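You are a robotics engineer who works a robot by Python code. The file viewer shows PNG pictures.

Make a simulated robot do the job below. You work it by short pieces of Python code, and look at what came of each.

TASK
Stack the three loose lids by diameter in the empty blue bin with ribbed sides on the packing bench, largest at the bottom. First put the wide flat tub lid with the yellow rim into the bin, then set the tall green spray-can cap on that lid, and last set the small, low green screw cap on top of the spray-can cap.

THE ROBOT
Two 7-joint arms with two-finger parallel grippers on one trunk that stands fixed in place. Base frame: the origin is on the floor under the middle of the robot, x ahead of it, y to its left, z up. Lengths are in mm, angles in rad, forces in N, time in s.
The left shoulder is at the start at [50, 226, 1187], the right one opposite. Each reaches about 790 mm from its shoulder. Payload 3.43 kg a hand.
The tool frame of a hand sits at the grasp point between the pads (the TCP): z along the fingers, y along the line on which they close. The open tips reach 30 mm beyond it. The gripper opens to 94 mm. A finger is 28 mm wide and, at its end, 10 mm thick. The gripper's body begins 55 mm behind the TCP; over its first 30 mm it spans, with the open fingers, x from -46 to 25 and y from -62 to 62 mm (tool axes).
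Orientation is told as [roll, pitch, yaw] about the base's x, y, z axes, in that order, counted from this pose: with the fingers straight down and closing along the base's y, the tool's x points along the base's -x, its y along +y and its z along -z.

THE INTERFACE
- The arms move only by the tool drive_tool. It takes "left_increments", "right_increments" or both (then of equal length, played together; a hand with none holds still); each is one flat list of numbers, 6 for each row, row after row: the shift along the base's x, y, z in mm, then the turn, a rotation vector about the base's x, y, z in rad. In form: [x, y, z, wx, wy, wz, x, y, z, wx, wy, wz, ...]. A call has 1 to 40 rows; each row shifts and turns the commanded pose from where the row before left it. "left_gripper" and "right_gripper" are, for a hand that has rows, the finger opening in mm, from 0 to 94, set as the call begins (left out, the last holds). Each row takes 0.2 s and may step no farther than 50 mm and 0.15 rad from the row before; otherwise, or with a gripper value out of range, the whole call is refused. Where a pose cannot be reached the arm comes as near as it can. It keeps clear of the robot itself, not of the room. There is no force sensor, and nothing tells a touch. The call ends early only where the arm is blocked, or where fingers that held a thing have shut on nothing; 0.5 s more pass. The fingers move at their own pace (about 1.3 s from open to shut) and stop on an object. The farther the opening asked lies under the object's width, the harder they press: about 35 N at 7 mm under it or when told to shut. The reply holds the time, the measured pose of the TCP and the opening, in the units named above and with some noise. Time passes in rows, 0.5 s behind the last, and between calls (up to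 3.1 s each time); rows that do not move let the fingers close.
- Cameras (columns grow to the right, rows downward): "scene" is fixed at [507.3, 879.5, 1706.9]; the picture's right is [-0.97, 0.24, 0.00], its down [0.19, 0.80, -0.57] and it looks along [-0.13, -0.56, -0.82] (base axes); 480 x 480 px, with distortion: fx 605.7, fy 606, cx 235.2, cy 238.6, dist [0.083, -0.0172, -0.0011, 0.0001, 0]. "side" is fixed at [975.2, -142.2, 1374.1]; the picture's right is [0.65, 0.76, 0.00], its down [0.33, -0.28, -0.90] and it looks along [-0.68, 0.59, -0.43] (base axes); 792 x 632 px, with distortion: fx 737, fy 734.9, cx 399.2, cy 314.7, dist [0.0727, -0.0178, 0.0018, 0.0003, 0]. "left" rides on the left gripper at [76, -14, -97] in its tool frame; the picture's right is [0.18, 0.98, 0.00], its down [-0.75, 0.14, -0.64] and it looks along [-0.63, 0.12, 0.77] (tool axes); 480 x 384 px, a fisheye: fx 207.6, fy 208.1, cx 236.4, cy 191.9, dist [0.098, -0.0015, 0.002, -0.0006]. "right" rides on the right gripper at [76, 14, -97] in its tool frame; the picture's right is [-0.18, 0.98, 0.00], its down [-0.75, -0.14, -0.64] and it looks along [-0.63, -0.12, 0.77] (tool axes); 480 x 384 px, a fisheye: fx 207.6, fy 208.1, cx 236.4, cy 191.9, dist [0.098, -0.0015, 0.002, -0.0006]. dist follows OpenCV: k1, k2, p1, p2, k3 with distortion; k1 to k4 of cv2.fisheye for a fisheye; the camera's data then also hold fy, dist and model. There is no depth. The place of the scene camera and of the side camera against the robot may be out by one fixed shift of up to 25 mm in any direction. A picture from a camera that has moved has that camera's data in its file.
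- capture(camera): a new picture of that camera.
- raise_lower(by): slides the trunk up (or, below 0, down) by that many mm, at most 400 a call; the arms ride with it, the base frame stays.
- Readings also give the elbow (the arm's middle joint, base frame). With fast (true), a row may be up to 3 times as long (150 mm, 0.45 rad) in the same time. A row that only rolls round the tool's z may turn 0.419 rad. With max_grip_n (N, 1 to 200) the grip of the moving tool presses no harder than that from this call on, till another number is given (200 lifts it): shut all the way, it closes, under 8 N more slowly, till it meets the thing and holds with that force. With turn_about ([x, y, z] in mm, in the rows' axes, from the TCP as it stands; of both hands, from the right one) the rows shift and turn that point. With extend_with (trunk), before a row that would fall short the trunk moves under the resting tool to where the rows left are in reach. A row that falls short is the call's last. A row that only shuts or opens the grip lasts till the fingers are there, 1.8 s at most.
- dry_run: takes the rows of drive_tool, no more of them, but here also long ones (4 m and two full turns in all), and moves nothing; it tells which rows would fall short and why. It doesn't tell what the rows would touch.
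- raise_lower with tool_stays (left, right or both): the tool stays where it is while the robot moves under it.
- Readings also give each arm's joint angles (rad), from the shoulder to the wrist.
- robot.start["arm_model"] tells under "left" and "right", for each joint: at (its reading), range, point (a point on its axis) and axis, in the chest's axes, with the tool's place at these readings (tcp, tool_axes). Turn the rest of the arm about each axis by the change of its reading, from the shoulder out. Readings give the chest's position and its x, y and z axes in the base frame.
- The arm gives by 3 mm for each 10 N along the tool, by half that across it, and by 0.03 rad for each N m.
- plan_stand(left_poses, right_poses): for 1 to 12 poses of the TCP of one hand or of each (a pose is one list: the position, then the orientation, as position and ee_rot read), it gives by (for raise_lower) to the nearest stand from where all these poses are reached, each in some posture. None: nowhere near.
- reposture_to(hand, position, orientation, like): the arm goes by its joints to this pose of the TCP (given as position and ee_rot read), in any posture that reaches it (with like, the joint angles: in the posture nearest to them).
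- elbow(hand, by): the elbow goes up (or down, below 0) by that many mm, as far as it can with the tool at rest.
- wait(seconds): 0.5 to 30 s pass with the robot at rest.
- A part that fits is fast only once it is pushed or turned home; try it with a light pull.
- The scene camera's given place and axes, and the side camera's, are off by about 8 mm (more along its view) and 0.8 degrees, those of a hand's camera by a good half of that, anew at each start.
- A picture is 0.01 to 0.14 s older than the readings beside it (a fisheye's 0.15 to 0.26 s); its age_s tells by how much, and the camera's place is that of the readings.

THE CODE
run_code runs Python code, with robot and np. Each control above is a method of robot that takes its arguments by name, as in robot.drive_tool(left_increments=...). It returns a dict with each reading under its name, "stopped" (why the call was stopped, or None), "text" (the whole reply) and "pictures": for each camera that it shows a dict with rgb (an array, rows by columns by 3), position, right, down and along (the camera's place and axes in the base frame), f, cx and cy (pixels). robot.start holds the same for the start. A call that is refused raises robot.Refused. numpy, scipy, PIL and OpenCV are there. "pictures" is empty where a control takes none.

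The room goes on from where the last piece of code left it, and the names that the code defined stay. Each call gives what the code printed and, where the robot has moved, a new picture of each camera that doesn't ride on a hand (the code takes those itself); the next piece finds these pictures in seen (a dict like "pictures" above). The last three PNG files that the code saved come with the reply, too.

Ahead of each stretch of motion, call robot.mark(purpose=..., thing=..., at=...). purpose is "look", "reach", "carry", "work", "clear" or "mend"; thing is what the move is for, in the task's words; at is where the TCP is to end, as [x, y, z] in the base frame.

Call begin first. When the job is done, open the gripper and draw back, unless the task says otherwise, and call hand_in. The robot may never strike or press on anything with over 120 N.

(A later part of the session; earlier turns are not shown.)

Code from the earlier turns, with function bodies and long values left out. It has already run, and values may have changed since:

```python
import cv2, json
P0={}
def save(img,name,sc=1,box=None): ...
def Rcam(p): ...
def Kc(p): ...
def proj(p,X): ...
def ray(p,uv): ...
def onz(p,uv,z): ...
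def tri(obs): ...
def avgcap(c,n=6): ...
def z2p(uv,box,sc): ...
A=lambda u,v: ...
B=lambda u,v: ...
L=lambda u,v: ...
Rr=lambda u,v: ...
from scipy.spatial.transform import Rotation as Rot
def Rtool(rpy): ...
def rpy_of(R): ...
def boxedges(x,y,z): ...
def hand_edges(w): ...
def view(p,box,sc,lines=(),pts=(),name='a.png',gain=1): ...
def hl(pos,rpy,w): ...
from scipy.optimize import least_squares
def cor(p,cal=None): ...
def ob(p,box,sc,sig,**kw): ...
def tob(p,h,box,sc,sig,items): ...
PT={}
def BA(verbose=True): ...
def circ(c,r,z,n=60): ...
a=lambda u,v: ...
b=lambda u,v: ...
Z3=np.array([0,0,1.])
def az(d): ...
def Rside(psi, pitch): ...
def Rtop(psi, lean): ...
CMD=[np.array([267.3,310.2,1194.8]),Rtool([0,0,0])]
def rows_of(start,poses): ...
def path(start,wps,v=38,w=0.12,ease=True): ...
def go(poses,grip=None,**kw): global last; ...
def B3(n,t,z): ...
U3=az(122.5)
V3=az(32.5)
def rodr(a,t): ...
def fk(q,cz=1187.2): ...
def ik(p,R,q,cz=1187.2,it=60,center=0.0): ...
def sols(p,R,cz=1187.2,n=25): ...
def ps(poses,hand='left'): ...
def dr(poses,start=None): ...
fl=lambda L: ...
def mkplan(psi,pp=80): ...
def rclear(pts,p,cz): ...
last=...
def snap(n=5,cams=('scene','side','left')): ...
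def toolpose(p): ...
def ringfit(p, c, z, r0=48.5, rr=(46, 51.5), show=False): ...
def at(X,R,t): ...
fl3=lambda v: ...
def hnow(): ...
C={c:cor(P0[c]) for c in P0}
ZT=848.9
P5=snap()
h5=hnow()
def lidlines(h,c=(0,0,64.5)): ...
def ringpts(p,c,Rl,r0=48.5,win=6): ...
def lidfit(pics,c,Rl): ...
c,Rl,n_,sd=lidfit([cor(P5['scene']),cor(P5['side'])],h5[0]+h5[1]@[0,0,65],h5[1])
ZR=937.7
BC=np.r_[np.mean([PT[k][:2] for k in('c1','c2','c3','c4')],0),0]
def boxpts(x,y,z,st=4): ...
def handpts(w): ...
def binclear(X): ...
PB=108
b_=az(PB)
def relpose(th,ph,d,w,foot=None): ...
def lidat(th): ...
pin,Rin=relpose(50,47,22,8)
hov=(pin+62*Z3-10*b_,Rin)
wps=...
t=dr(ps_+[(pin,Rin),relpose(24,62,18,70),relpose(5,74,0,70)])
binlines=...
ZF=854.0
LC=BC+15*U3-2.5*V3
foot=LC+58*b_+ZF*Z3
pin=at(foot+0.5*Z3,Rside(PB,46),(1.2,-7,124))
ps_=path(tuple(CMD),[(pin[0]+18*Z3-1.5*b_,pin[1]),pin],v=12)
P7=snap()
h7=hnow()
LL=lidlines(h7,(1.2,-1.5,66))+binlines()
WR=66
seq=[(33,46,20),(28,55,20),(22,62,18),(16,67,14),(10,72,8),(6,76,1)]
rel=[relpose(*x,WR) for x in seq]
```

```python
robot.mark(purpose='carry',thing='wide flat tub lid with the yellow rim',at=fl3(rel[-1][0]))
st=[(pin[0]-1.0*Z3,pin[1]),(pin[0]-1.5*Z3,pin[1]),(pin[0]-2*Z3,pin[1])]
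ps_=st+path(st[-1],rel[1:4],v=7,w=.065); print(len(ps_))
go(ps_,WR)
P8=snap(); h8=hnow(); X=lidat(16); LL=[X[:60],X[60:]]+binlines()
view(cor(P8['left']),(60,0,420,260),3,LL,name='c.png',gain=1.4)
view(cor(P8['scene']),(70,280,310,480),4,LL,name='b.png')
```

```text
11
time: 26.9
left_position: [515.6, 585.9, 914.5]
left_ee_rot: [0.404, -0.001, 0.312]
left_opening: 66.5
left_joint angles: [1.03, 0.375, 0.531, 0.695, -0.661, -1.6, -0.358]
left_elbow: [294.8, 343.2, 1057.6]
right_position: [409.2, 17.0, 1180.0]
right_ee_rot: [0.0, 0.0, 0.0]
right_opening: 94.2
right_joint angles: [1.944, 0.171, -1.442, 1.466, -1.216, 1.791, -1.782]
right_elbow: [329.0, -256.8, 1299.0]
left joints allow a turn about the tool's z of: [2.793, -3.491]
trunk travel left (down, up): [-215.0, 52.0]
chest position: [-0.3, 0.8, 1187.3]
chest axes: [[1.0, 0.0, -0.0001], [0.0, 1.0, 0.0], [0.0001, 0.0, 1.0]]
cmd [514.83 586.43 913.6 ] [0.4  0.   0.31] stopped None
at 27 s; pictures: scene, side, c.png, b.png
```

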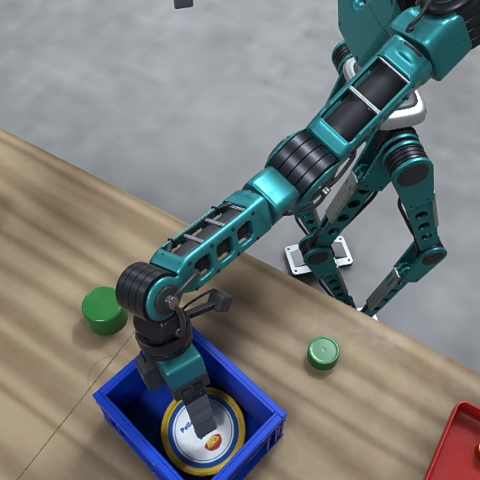

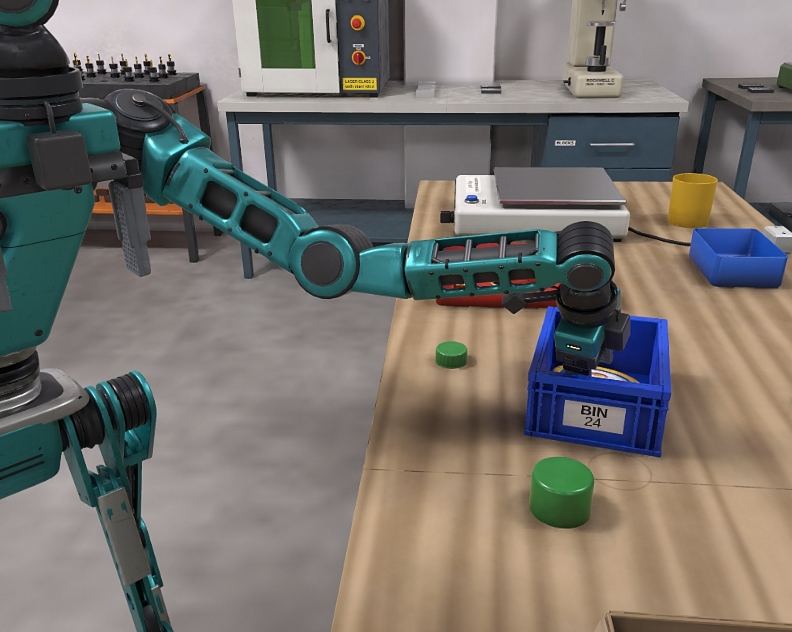

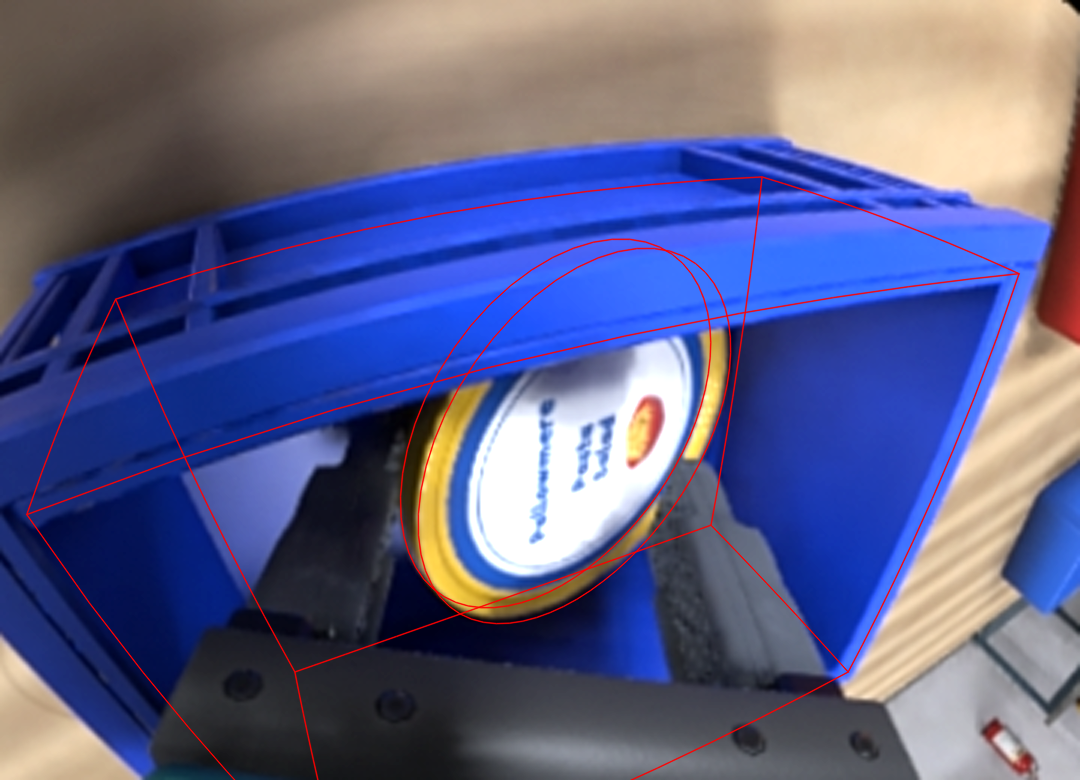

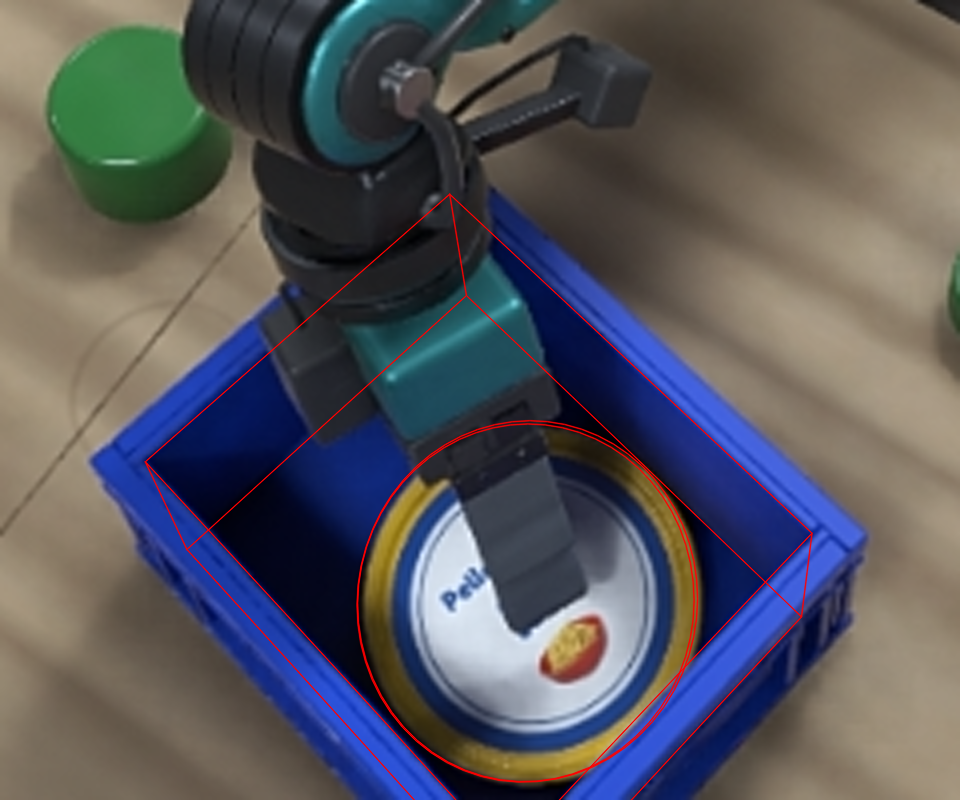

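```python
ps_=path(tuple(CMD),rel[4:],v=4,w=.04); print(len(ps_))
go(ps_)
P9=snap(); h9=hnow()
c,Rl,n_,sd=lidfit([cor(P9['scene']),cor(P9['left'])],LC+(ZF+7)*Z3,Rside(PB,0))
print('lid',c,'normal',Rl[:,1],n_,sd,'uv',(c-BC)@U3,(c-BC)@V3)
print('tip to lid centre',(c-(h9[0]+h9[1]@[0,-h9[2]/2,30]))@b_)
X=lidat(0); LL=[X[:60],X[60:]]+binlines()
view(cor(P9['left']),(60,0,420,260),3,LL,name='c.png',gain=1.4)
view(cor(P9['scene']),(70,280,310,480),4,LL,name='b.png')
```

```text
8
time: 28.9
left_position: [516.9, 579.6, 899.2]
left_ee_rot: [0.192, 0.0, 0.312]
left_opening: 66.5
left_joint angles: [1.084, 0.426, 0.63, 0.579, -0.552, -1.595, -0.396]
left_elbow: [295.7, 363.2, 1072.0]
right_position: [409.2, 17.0, 1180.0]
right_ee_rot: [0.0, 0.0, 0.0]
right_opening: 94.2
right_joint angles: [1.944, 0.171, -1.442, 1.466, -1.216, 1.791, -1.782]
right_elbow: [329.0, -256.8, 1299.0]
left joints allow a turn about the tool's z of: [2.793, -3.491]
trunk travel left (down, up): [-215.0, 52.0]
chest position: [-0.3, 0.8, 1187.3]
chest axes: [[1.0, 0.0, 0.0], [0.0, 1.0, 0.0], [0.0, 0.0, 1.0]]
cmd [516.67 580.77 898.75] [0.19 0.   0.31] stopped None
lid [503.73 617.99 862.01] normal [-0.02 -0.01  1.  ] [36, 22] 0.4638007773805907 uv 19.135230728018627 -2.2588510907671684
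tip to lid centre 67.49497038739635
at 29 s; pictures: scene, side, c.png, b.png
```

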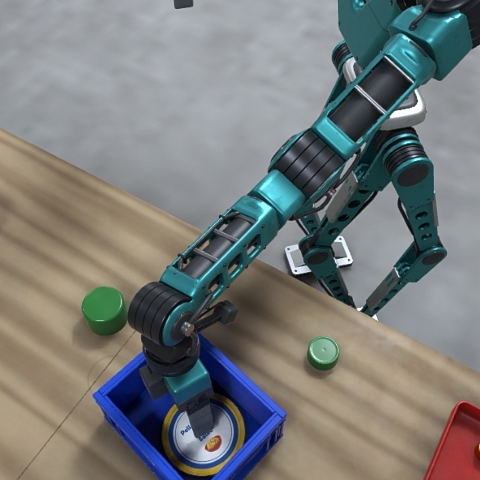

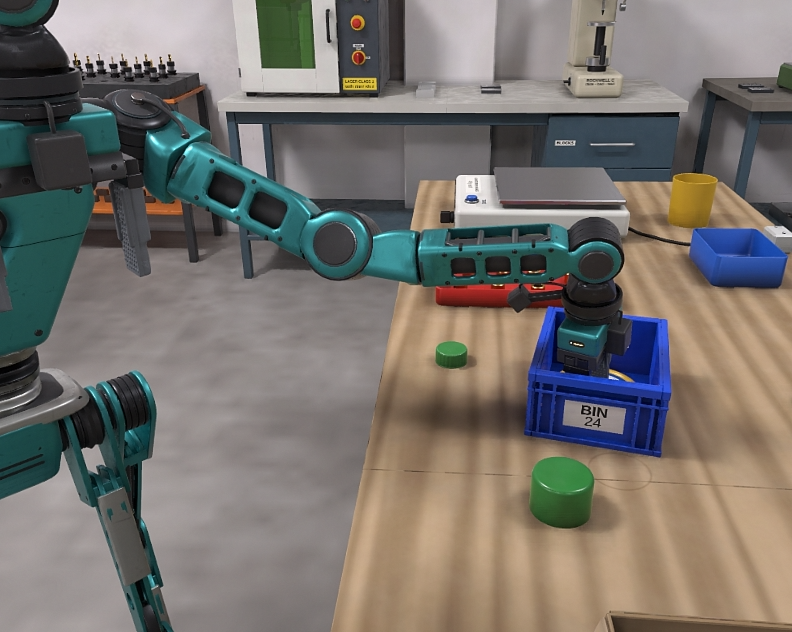

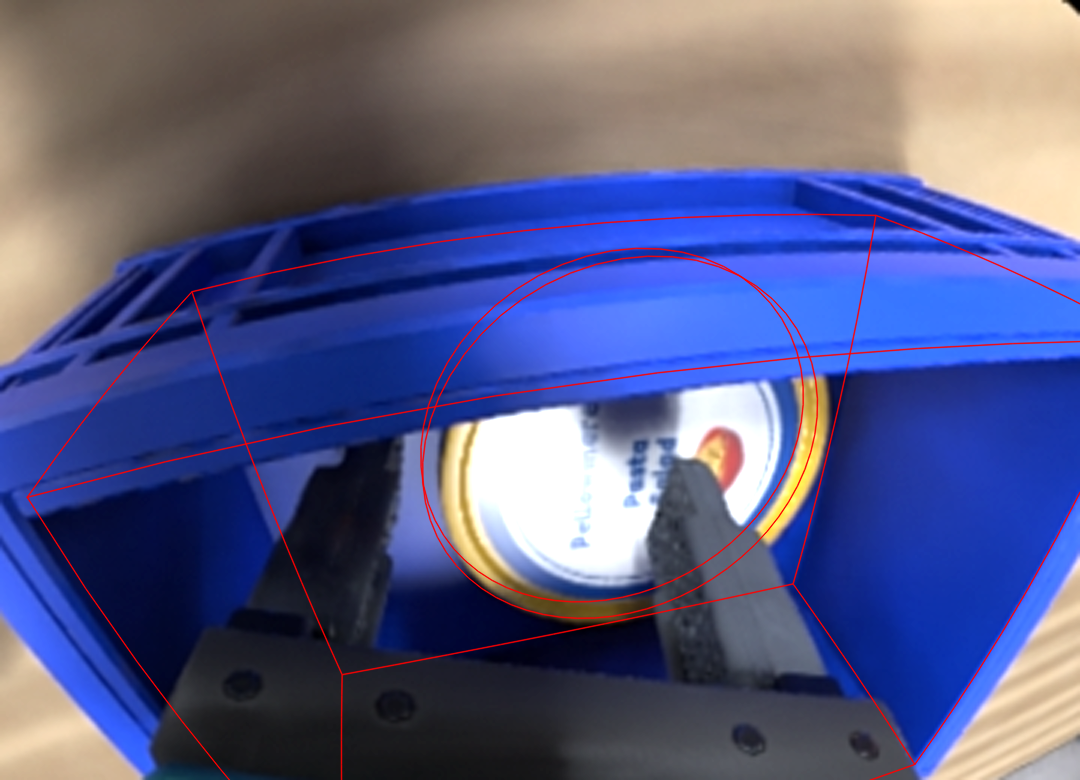

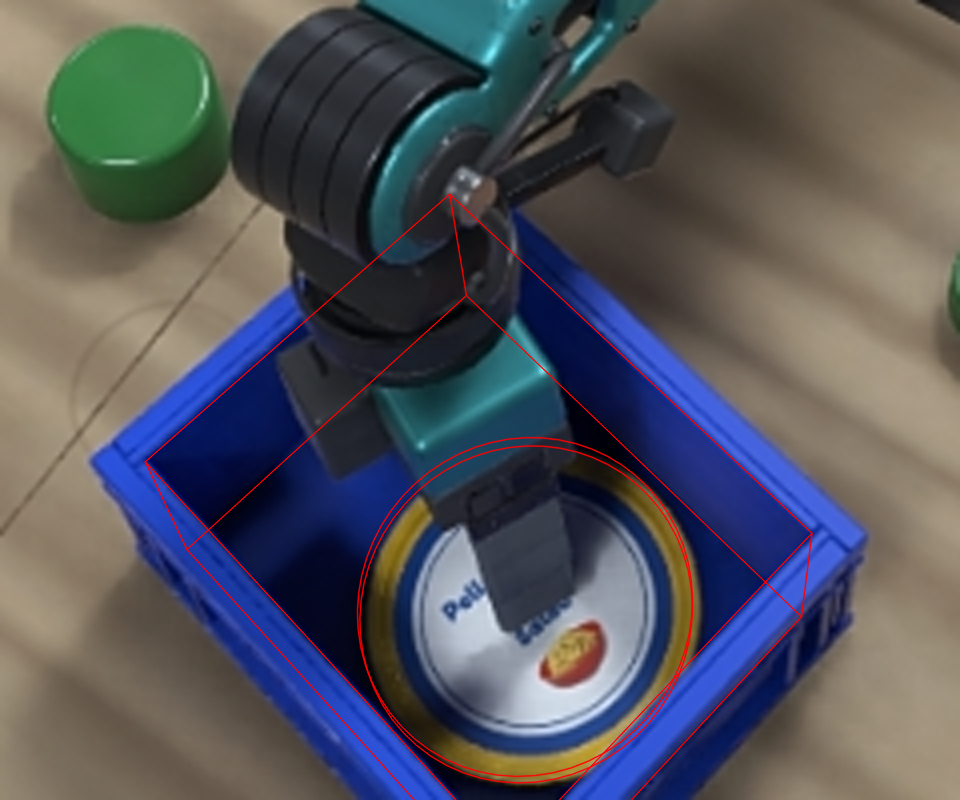

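```python
LIDB=c.copy()
sp=np.array([615.7,401.1,ZT+43.5]); Rg=Rtop(20,15)
gs=at(sp-14*Z3,Rg,(0,0,17))
out=(CMD[0]+104*Z3+4*U3-6*V3,Rot.from_rotvec(-0.10*az(122)).as_matrix()@Rside(PB,82))
ps1=path(tuple(CMD),[(CMD[0]+35*Z3+2*U3,CMD[1]),out],v=28)
hv=(gs[0]+48*Z3-5*az(20),Rg)
ps2=path(out,[(np.array([560,488,1010.]),Rtop(20,12)),(np.array([598,420,985.]),Rg),hv],v=34)
for p,R in ps1: print(p.round(),binclear(p+handpts(66)@R.T).min(),round(np.linalg.norm(p-190*R[:,2]-[50,226,1187])))
for p,R in ps2: X=p+handpts(90)@R.T; print(p.round(),binclear(X).min(),round(X[:,2].min()))
t=dr(ps1+ps2+[gs]); print(t,gs[0],binclear(gs[0]+handpts(90)@Rg.T))
if t.startswith('every') and min(binclear(p+handpts(66)@R.T).min() for p,R in ps1)>=5 and min(binclear(p+handpts(90)@R.T).min() for p,R in ps2)>=12:
    robot.mark(purpose='clear',thing='wide flat tub lid with the yellow rim',at=fl3(out[0]))
    go(ps1)
    robot.mark(purpose='reach',thing='tall green spray-can cap',at=fl3(gs[0]))
    go(ps2,90)
    P10=snap(); h10=hnow()
    print(ringfit(cor(P10['scene']),LIDB,861.5))
    LL=[circ(sp,32.5,ZT),circ(sp,31,sp[2]-1)]
    view(cor(P10['left']),(60,0,420,260),3,LL,name='c.png')
```

```text
[517. 581. 908.] 11 583
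[516. 582. 927.] 16 580
[515. 582. 951.] 21 573
[513. 582. 974.] 30 564
[511. 581. 993.] 36 557
[ 509.  581. 1003.] 41 553
[ 515.  570. 1005.] 31 966
[ 528.  547. 1008.] 33 971
[ 543.  519. 1010.] 46 975
[ 558.  491. 1010.] 43 977
[ 574.  463. 1006.] 36 974
[589. 437. 996.] 36 963
[601. 413. 978.] 52 945
[606. 402. 955.] 59 922
[607. 398. 943.] 61 910
every row is in reach [611.57 399.6  894.82] [ 60 244  65  97]
time: 30.6
left_position: [509.5, 580.3, 1001.5]
left_ee_rot: [0.166, -0.095, 0.313]
left_opening: 66.5
left_joint angles: [1.124, 0.398, 0.609, 0.915, -0.534, -1.84, -0.52]
left_elbow: [303.8, 352.9, 1082.5]
right_position: [409.2, 17.0, 1180.0]
right_ee_rot: [0.0, 0.0, 0.0]
right_opening: 94.2
right_joint angles: [1.944, 0.171, -1.442, 1.466, -1.216, 1.791, -1.782]
right_elbow: [329.0, -256.8, 1299.0]
left joints allow a turn about the tool's z of: [2.793, -3.665]
trunk travel left (down, up): [-215.0, 52.0]
chest position: [-0.3, 0.8, 1187.3]
chest axes: [[1.0, 0.0, 0.0], [0.0, 1.0, 0.0], [0.0, 0.0, 1.0]]
cmd [ 509.46  580.92 1002.75] [ 0.16 -0.1   0.31] stopped None
time: 32.8
left_position: [607.1, 397.5, 943.1]
left_ee_rot: [-0.001, -0.259, 0.347]
left_opening: 90.3
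left_joint angles: [1.025, 0.0, 0.628, 1.044, -0.506, -1.662, -0.211]
left_elbow: [315.6, 235.8, 1042.4]
right_position: [409.2, 16.9, 1180.0]
right_ee_rot: [0.0, 0.0, 0.0]
right_opening: 94.2
right_joint angles: [1.944, 0.171, -1.442, 1.468, -1.216, 1.791, -1.782]
right_elbow: [329.0, -256.8, 1299.0]
left joints allow a turn about the tool's z of: [3.316, -3.491]
trunk travel left (down, up): [-215.0, 52.0]
chest position: [-0.3, 0.7, 1187.3]
chest axes: [[1.0, 0.0, -0.0001], [0.0, 1.0, 0.0001], [0.0001, -0.0001, 1.0]]
cmd [606.87 397.89 942.82] [-0.   -0.26  0.35] stopped None
(array([503.49, 617.91,  48.4 ]), 67, np.float64(0.08666055890958188))
at 33 s; pictures: scene, side, c.png
```

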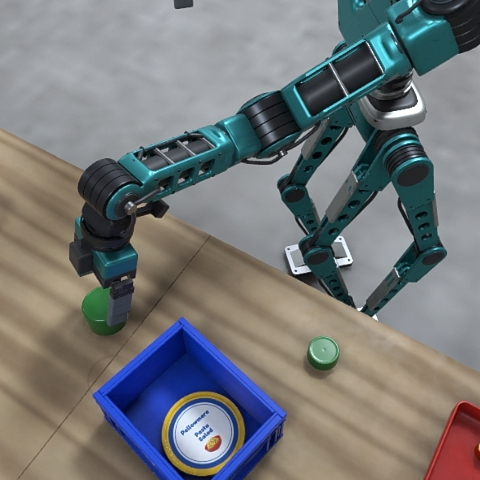

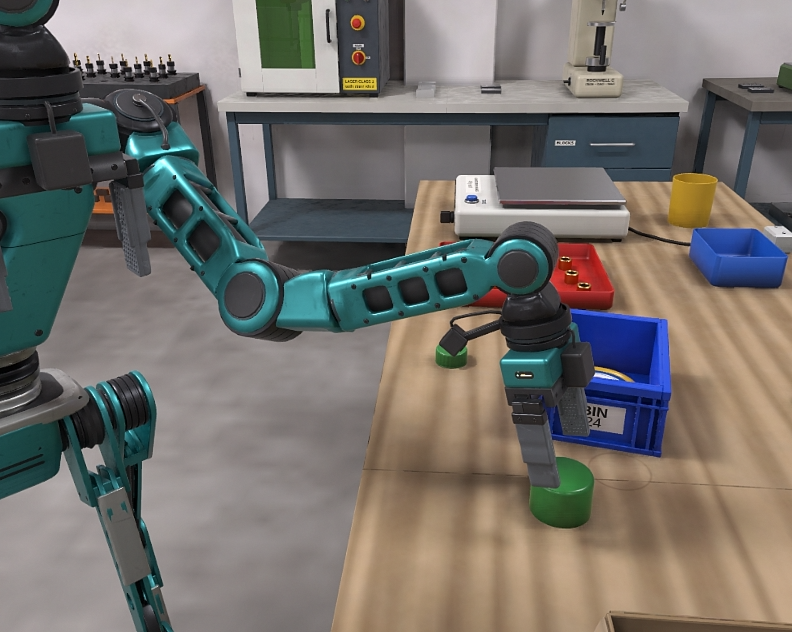

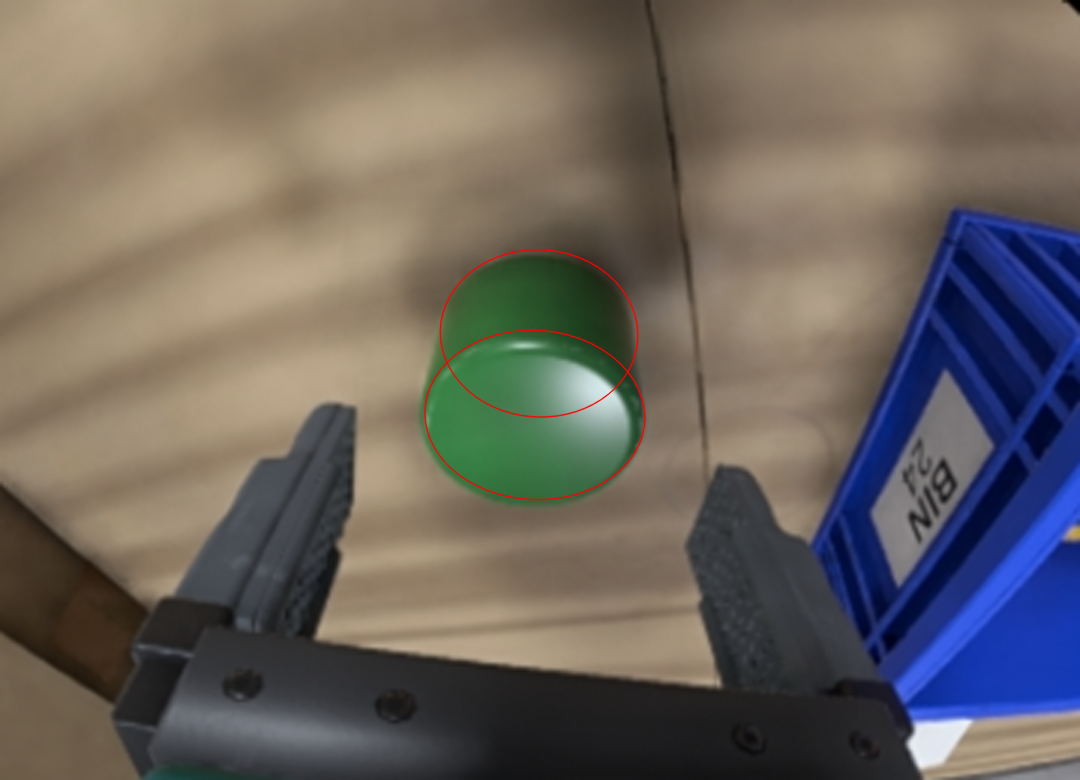

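```python
sp=sp+1.3*az(20)-0.4*az(110); gs=at(sp-14*Z3,Rg,(0,0,17))
go(path(tuple(CMD),[gs],v=16))
go([tuple(CMD)],0,max_grip_n=15)
zg=last['left_position'][2]
LIDB=np.array([503.6,618.0,861.7]); Rb=Rtop(33,15)
pb=at(LIDB+(43.5-14+0.8)*Z3,Rb,(0,0,17))
hv=(pb[0]+45*Z3,Rb)
ps_=path(tuple(CMD),[(gs[0]+70*Z3-6*az(20),Rg),(np.array([580,445,1008.]),Rtop(23,15)),(np.array([528,555,1014.]),Rtop(30,15)),(pb[0]+88*Z3-6*U3,Rb),hv],v=32)
def cappts(p,R): cc=p+R@[0,0,17]; return np.vstack([circ(cc,32.5,cc[2]-29.5),circ(cc,32.5,cc[2]),circ(cc,32,cc[2]+14)])
cl=[(binclear(cappts(p,R)).min(),binclear(p+handpts(65)@R.T).min()) for p,R in ps_]; print(np.array(cl).T, binclear(pb[0]+handpts(80)@Rb.T))
t=dr(ps_+[pb]); print(t)
if 58<last['left_opening']<68 and t.startswith('every') and np.min(cl)>=14:
    robot.mark(purpose='carry',thing='tall green spray-can cap',at=fl3(pb[0]))
    go(ps_)
    P11=snap(); h11=hnow(); X=cappts(h11[0],h11[1]); LL=[X[:60],X[120:],circ(LIDB,48.5,LIDB[2])]
    view(cor(P11['left']),(60,0,420,260),3,LL,name='c.png')
    view(cor(P11['scene']),(70,280,310,480),4,LL,name='b.png')
    view(cor(P11['side']),(500,260,700,460),4,LL,name='a.png')
```

```text
time: 34.1
left_position: [612.7, 400.4, 895.5]
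left_ee_rot: [-0.001, -0.261, 0.347]
left_opening: 90.3
left_joint angles: [0.988, 0.023, 0.646, 0.93, -0.48, -1.529, -0.18]
left_elbow: [310.6, 242.9, 1033.2]
right_position: [409.2, 17.0, 1180.0]
right_ee_rot: [0.0, 0.0, 0.0]
right_opening: 94.2
right_joint angles: [1.944, 0.171, -1.442, 1.468, -1.216, 1.791, -1.782]
right_elbow: [329.0, -256.8, 1299.0]
left joints allow a turn about the tool's z of: [3.316, -3.316]
trunk travel left (down, up): [-215.0, 52.0]
chest position: [-0.3, 0.8, 1187.3]
chest axes: [[1.0, 0.0, -0.0001], [0.0, 1.0, 0.0], [0.0001, 0.0, 1.0]]
cmd [612.92 399.66 894.82] [-0.   -0.26  0.35] stopped None
time: 36.0
left_position: [612.7, 400.3, 895.7]
left_ee_rot: [-0.002, -0.261, 0.347]
left_opening: 65.5
left_joint angles: [0.986, 0.023, 0.646, 0.932, -0.48, -1.529, -0.18]
left_elbow: [310.6, 242.9, 1033.2]
right_position: [409.1, 17.0, 1180.0]
right_ee_rot: [0.0, 0.0, 0.0]
right_opening: 94.2
right_joint angles: [1.944, 0.171, -1.442, 1.468, -1.216, 1.791, -1.782]
right_elbow: [329.0, -256.8, 1299.0]
left joints allow a turn about the tool's z of: [3.316, -3.316]
trunk travel left (down, up): [-215.0, 52.0]
chest position: [-0.3, 0.8, 1187.3]
chest axes: [[1.0, 0.0, 0.0], [0.0, 1.0, 0.0], [0.0, 0.0, 1.0]]
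cmd [612.92 399.66 894.82] [-0.   -0.26  0.35] stopped None
[[94 94 92 78 57 35 28 29 30 35 38 33 32 32]
 [70 75 77 69 53 41 41 49 44 44 53 34 25 22]] [50 12 28 52]
every row is in reach
time: 39.2
left_position: [499.9, 615.3, 951.7]
left_ee_rot: [-0.001, -0.263, 0.575]
left_opening: 65.5
left_joint angles: [1.037, 0.401, 0.846, 0.955, -0.468, -1.653, -0.387]
left_elbow: [291.9, 356.4, 1059.3]
right_position: [409.2, 17.1, 1180.0]
right_ee_rot: [0.0, 0.0, 0.0]
right_opening: 94.2
right_joint angles: [1.944, 0.171, -1.442, 1.468, -1.216, 1.791, -1.782]
right_elbow: [329.0, -256.8, 1299.0]
left joints allow a turn about the tool's z of: [3.142, -3.665]
trunk travel left (down, up): [-215.0, 52.0]
chest position: [-0.3, 0.9, 1187.3]
chest axes: [[1.0, 0.0, 0.0], [0.0, 1.0, -0.0001], [0.0, 0.0001, 1.0]]
cmd [499.91 615.6  953.42] [ 0.   -0.26  0.58] stopped None
at 39 s; pictures: scene, side, c.png, b.png, a.png
```

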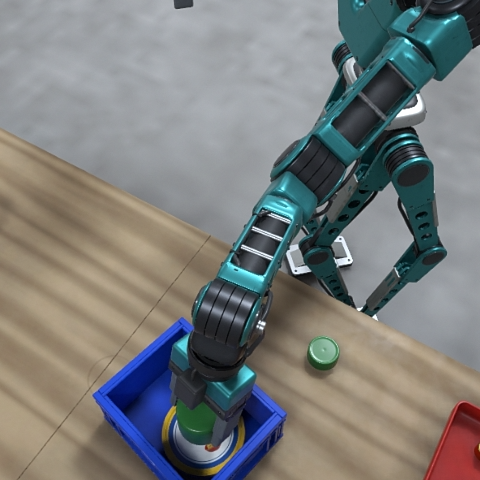

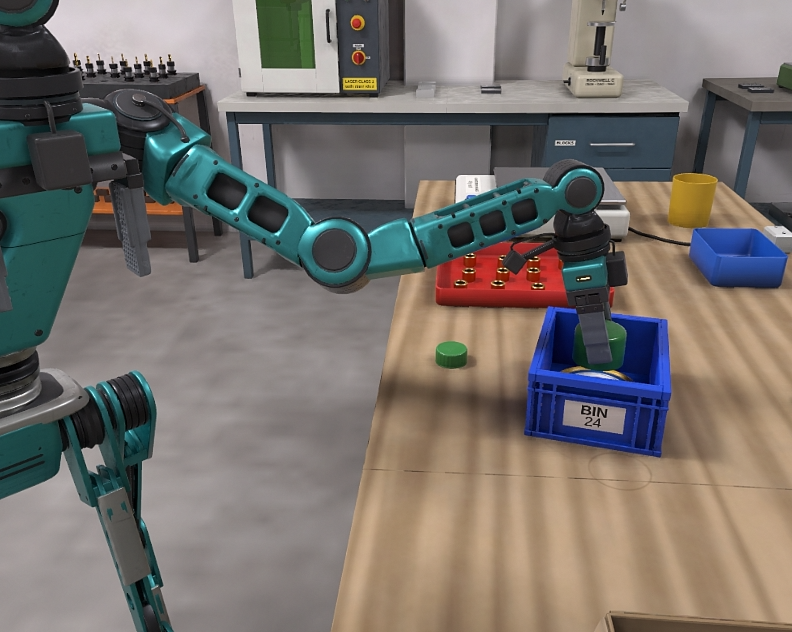

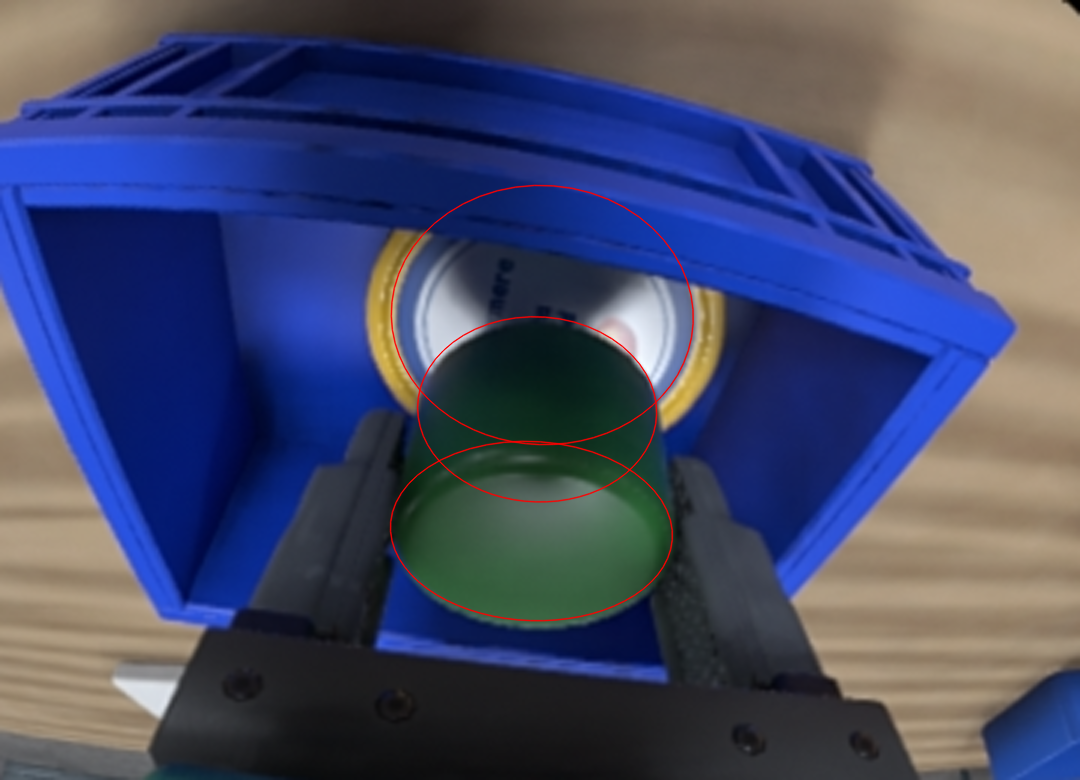

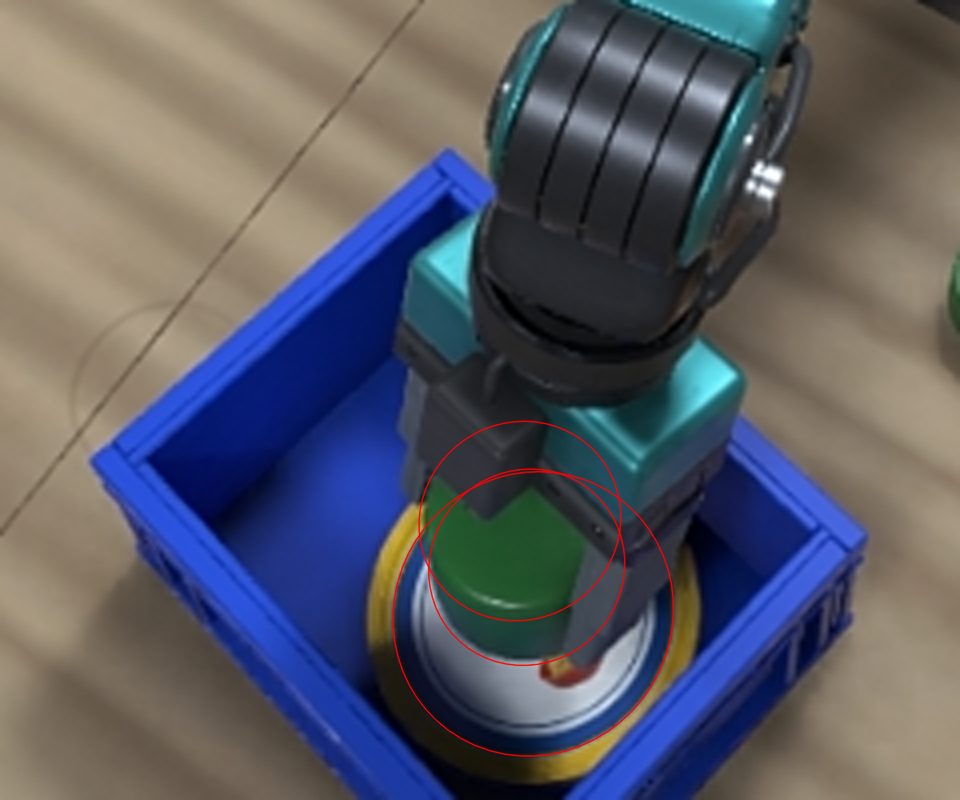

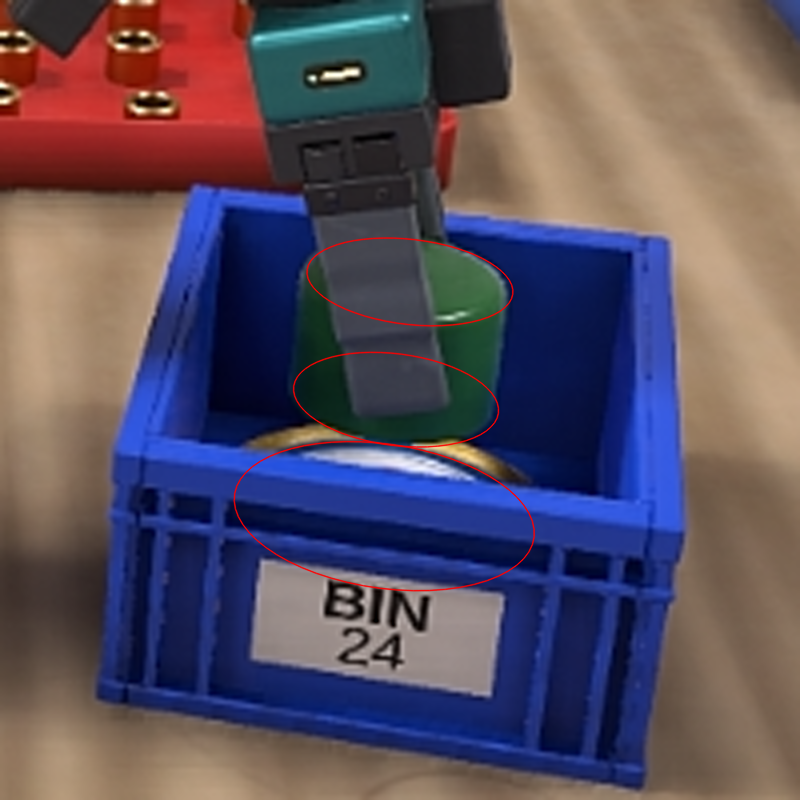

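```python
pb=(np.r_[pb[0][:2]+0.5*V3[:2],907.8],Rb)
go(path(tuple(CMD),[(pb[0]+3*Z3,Rb)],v=14)+[pb])
robot.mark(purpose='clear',thing='tall green spray-can cap',at=fl3(pb[0]+85*Z3))
go([tuple(CMD)],80)
P12=snap(); view(cor(P12['left']),(60,0,420,260),3,name='a.png')
sm=np.array([304.8,542.1,ZT+21]); gm=at(np.r_[sm[:2],ZT+13],Rb,(0,0,25))
hv=(gm[0]+32*Z3,Rb)
ps1=path(tuple(CMD),[(pb[0]+45*Z3,Rb),(pb[0]+88*Z3-12*V3,Rb),(np.array([410,580,1003.]),Rb),(np.array([325,549,975.]),Rb),hv],v=30)
cl=[binclear(p+handpts(80)@R.T).min() for p,R in ps1]; print(cl,'lowest at grasp',(gm[0]+handpts(46)@Rb.T)[:,2].min()-ZT)
t=dr(ps1+[gm]); print(t)
q=np.array(last['left_joint angles'])
for p,R in ps1+[gm]: q,e,pts=ik(p,R,q,it=8)
print(q,e,pts[3])
if t.startswith('every') and min(cl)>=10 and last['left_opening']>76:
    robot.mark(purpose='reach',thing='small, low green screw cap',at=fl3(gm[0]))
    go(ps1)
    P13=snap(); h13=hnow(); LL=[circ(sm,23,ZT),circ(sm,23,ZT+20),circ(LIDB,32.7,861.5),circ(LIDB,31,904),circ(LIDB,48.5,861.5)]
    view(cor(P13['left']),(100,40,380,260),4,LL[:2],name='c.png')
    view(cor(P13['scene']),(70,280,310,480),4,LL[2:],name='b.png')
```

```text
time: 40.7
left_position: [500.3, 616.0, 911.4]
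left_ee_rot: [0.001, -0.262, 0.577]
left_opening: 65.5
left_joint angles: [0.974, 0.398, 0.878, 0.904, -0.438, -1.557, -0.372]
left_elbow: [284.3, 357.3, 1044.3]
right_position: [408.8, 16.5, 1180.3]
right_ee_rot: [0.002, 0.0, 0.0]
right_opening: 94.2
right_joint angles: [1.944, 0.171, -1.442, 1.468, -1.216, 1.791, -1.782]
right_elbow: [329.0, -256.8, 1299.0]
left joints allow a turn about the tool's z of: [3.142, -3.665]
trunk travel left (down, up): [-215.0, 52.0]
chest position: [-0.7, 0.3, 1187.4]
chest axes: [[1.0, 0.0, 0.0004], [0.0, 1.0, 0.0005], [-0.0004, -0.0005, 1.0]]
cmd [500.33 615.87 907.8 ] [ 0.   -0.26  0.58] stopped None
time: 41.4
left_position: [499.9, 616.2, 909.2]
left_ee_rot: [0.001, -0.262, 0.577]
left_opening: 80.7
left_joint angles: [0.97, 0.396, 0.88, 0.906, -0.436, -1.555, -0.372]
left_elbow: [282.9, 353.0, 1040.5]
right_position: [409.1, 16.9, 1180.1]
right_ee_rot: [0.0, 0.0, 0.0]
right_opening: 94.2
right_joint angles: [1.944, 0.171, -1.442, 1.466, -1.216, 1.791, -1.782]
right_elbow: [329.0, -256.8, 1299.0]
left joints allow a turn about the tool's z of: [3.142, -3.665]
trunk travel left (down, up): [-215.0, 52.0]
chest position: [-0.3, 0.7, 1187.2]
chest axes: [[1.0, 0.0, 0.0], [0.0, 1.0, 0.0001], [0.0, -0.0001, 1.0]]
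cmd [500.33 615.87 907.8 ] [ 0.   -0.26  0.58] stopped None
[np.int64(12), np.int64(12), np.int64(17), np.int64(31), np.int64(32), np.int64(33), np.int64(40), np.int64(50), np.int64(68), np.int64(89), np.int64(105), np.int64(113), np.int64(116)] lowest at grasp 4.546904237119293
every row is in reach
[ 0.73 -0.03  1.31  1.93 -0.55 -1.85 -0.96] 7.670365838071625e-07 [256.28 237.02 963.52]
time: 44.5
left_position: [297.4, 538.9, 918.2]
left_ee_rot: [-0.001, -0.262, 0.577]
left_opening: 80.7
left_joint angles: [0.976, -0.042, 1.419, 1.972, -0.794, -1.791, -1.155]
left_elbow: [303.7, 235.9, 1018.2]
right_position: [409.1, 16.9, 1180.0]
right_ee_rot: [0.0, 0.0, 0.0]
right_opening: 94.2
right_joint angles: [1.944, 0.171, -1.442, 1.468, -1.216, 1.791, -1.782]
right_elbow: [329.0, -256.8, 1299.0]
left joints allow a turn about the tool's z of: [2.094, -4.538]
trunk travel left (down, up): [-215.0, 52.0]
chest position: [-0.3, 0.8, 1187.5]
chest axes: [[1.0, 0.0, 0.0], [0.0, 1.0, 0.0], [0.0, 0.0, 1.0]]
cmd [299.37 538.58 918.05] [ 0.   -0.26  0.58] stopped None
at 44 s; pictures: scene, side, a.png, c.png, b.png
```

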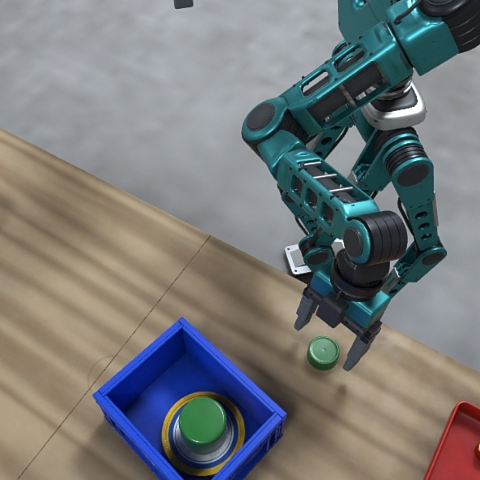

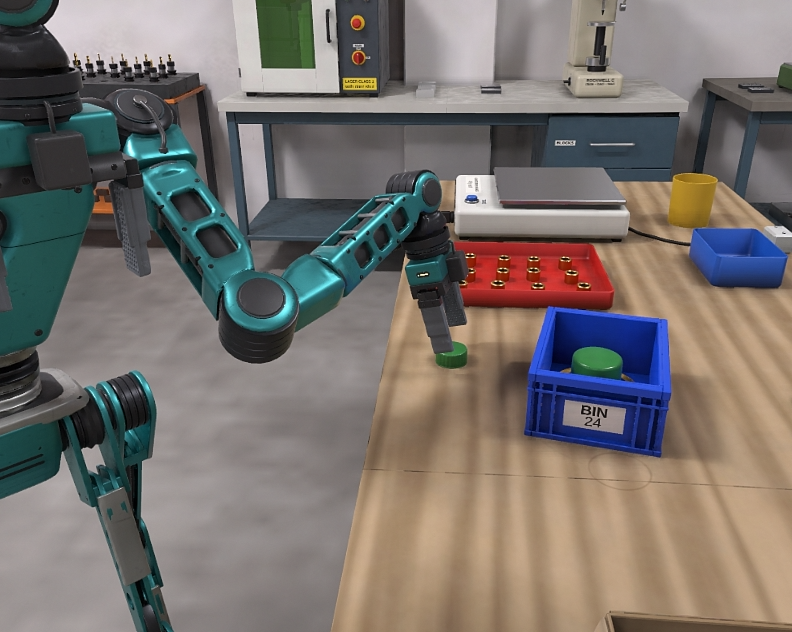

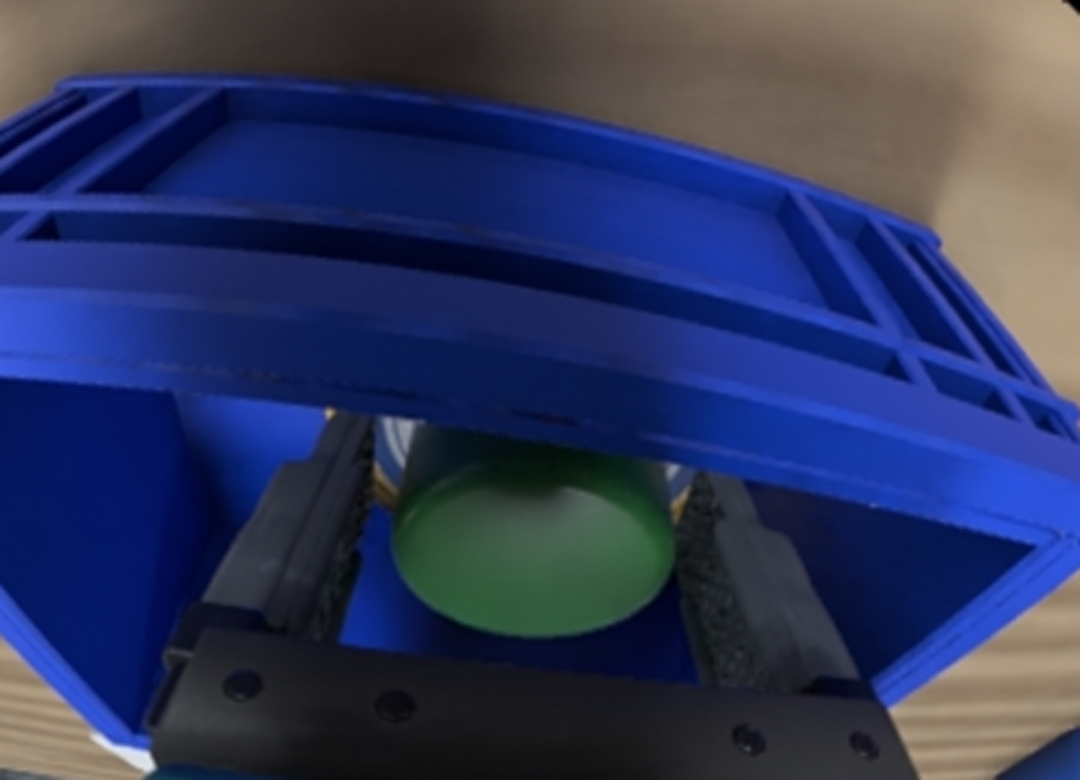

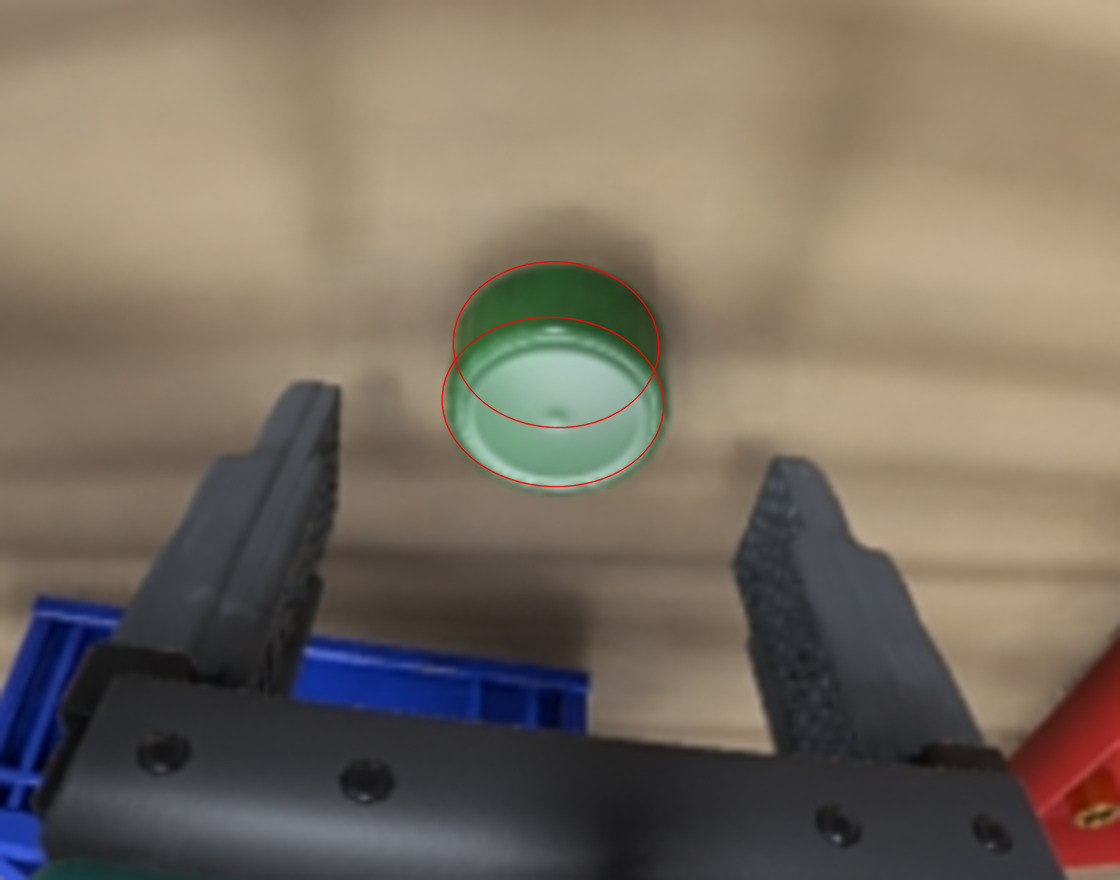

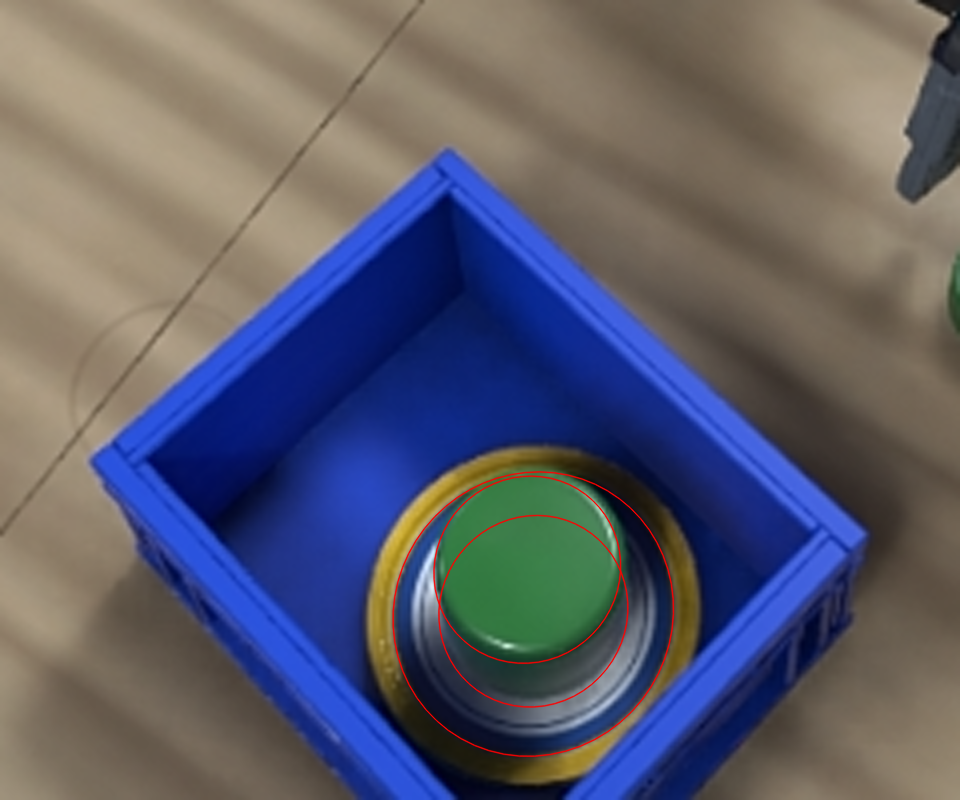

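```python
def greenpts(p,X,R=60,n=90):
    c=proj(p,X)[0]; img=p['rgb'].astype(np.float32); g=(img[...,1]-np.maximum(img[...,0],img[...,2]))
    out=[]
    for t in np.linspace(0,2*np.pi,n,endpoint=False):
        r=np.arange(0,R,.25); uv=np.c_[c[0]+r*np.cos(t),c[1]+r*np.sin(t)].astype(np.float32)
        v=cv2.remap(g,uv[None,:,0],uv[None,:,1],cv2.INTER_LINEAR)[0]; k=np.where(v>6)[0]
        if len(k)==0 or k[-1]>len(r)-12 or k[-1]<10: continue
        k=k[-1]; h=(v[k-6]+v[k+8])/2; j=k-6+np.argmax(v[k-6:]<h); out.append(uv[j])
    return np.array(out)
def capmodel(x,y,z,H,r=32.6,f=4):
    prof=[(r,0),(r-.6,H-f)]+[(r-.6-f+f*np.cos(t),H-f+f*np.sin(t)) for t in np.linspace(.3,np.pi/2,5)]
    return np.vstack([circ((x,y),a,z+b,90) for a,b in prof])
def silres(D,M):
    r=[]
    for p,uv in D:
        hull=cv2.convexHull(proj(p,M).astype(np.float32)); r+=[cv2.pointPolygonTest(hull,(float(a),float(b)),True) for a,b in uv]
    return np.array(r)
D=[(cor(P0[c]),greenpts(cor(P0[c]),sp-20*Z3)) for c in('scene','side')]
so=least_squares(lambda v:silres(D,capmodel(*v)),[sp[0],sp[1],ZT,44],diff_step=1e-3,loss='cauchy',f_scale=.5); print('on bench',so.x,np.median(abs(so.fun))); Hs=so.x[3]
D=[(cor(P13[c]),greenpts(cor(P13[c]),LIDB+35*Z3,45)) for c in('scene','side')]
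D[1]=(D[1][0],D[1][1][D[1][1][:,1]<370])
so=least_squares(lambda v:silres(D,capmodel(*v,Hs)),[LIDB[0],LIDB[1],863],diff_step=2e-4,loss='cauchy',f_scale=.5); print('in bin',so.x,np.median(abs(so.fun)),'top',so.x[2]+Hs)
SB=so.x.copy()
M=capmodel(*SB,Hs); LL=[M[:90],M[90:180],M[-90:]]
view(cor(P13['side']),(550,325,650,405),9,LL,name='a.png'); view(cor(P13['scene']),(155,380,255,480),8,LL,name='b.png')
print(onz(cor(P13['left']),z2p((556,418),(100,40),4),ZT+21))
```

```text
on bench [615.66 401.21 849.26  44.98] 0.13234924898223643
in bin [502.05 616.67 864.47] 0.2981065386161408 top 909.4432999280581
[[305.31 543.75 869.9 ]]
at 44 s; pictures: a.png, b.png
```

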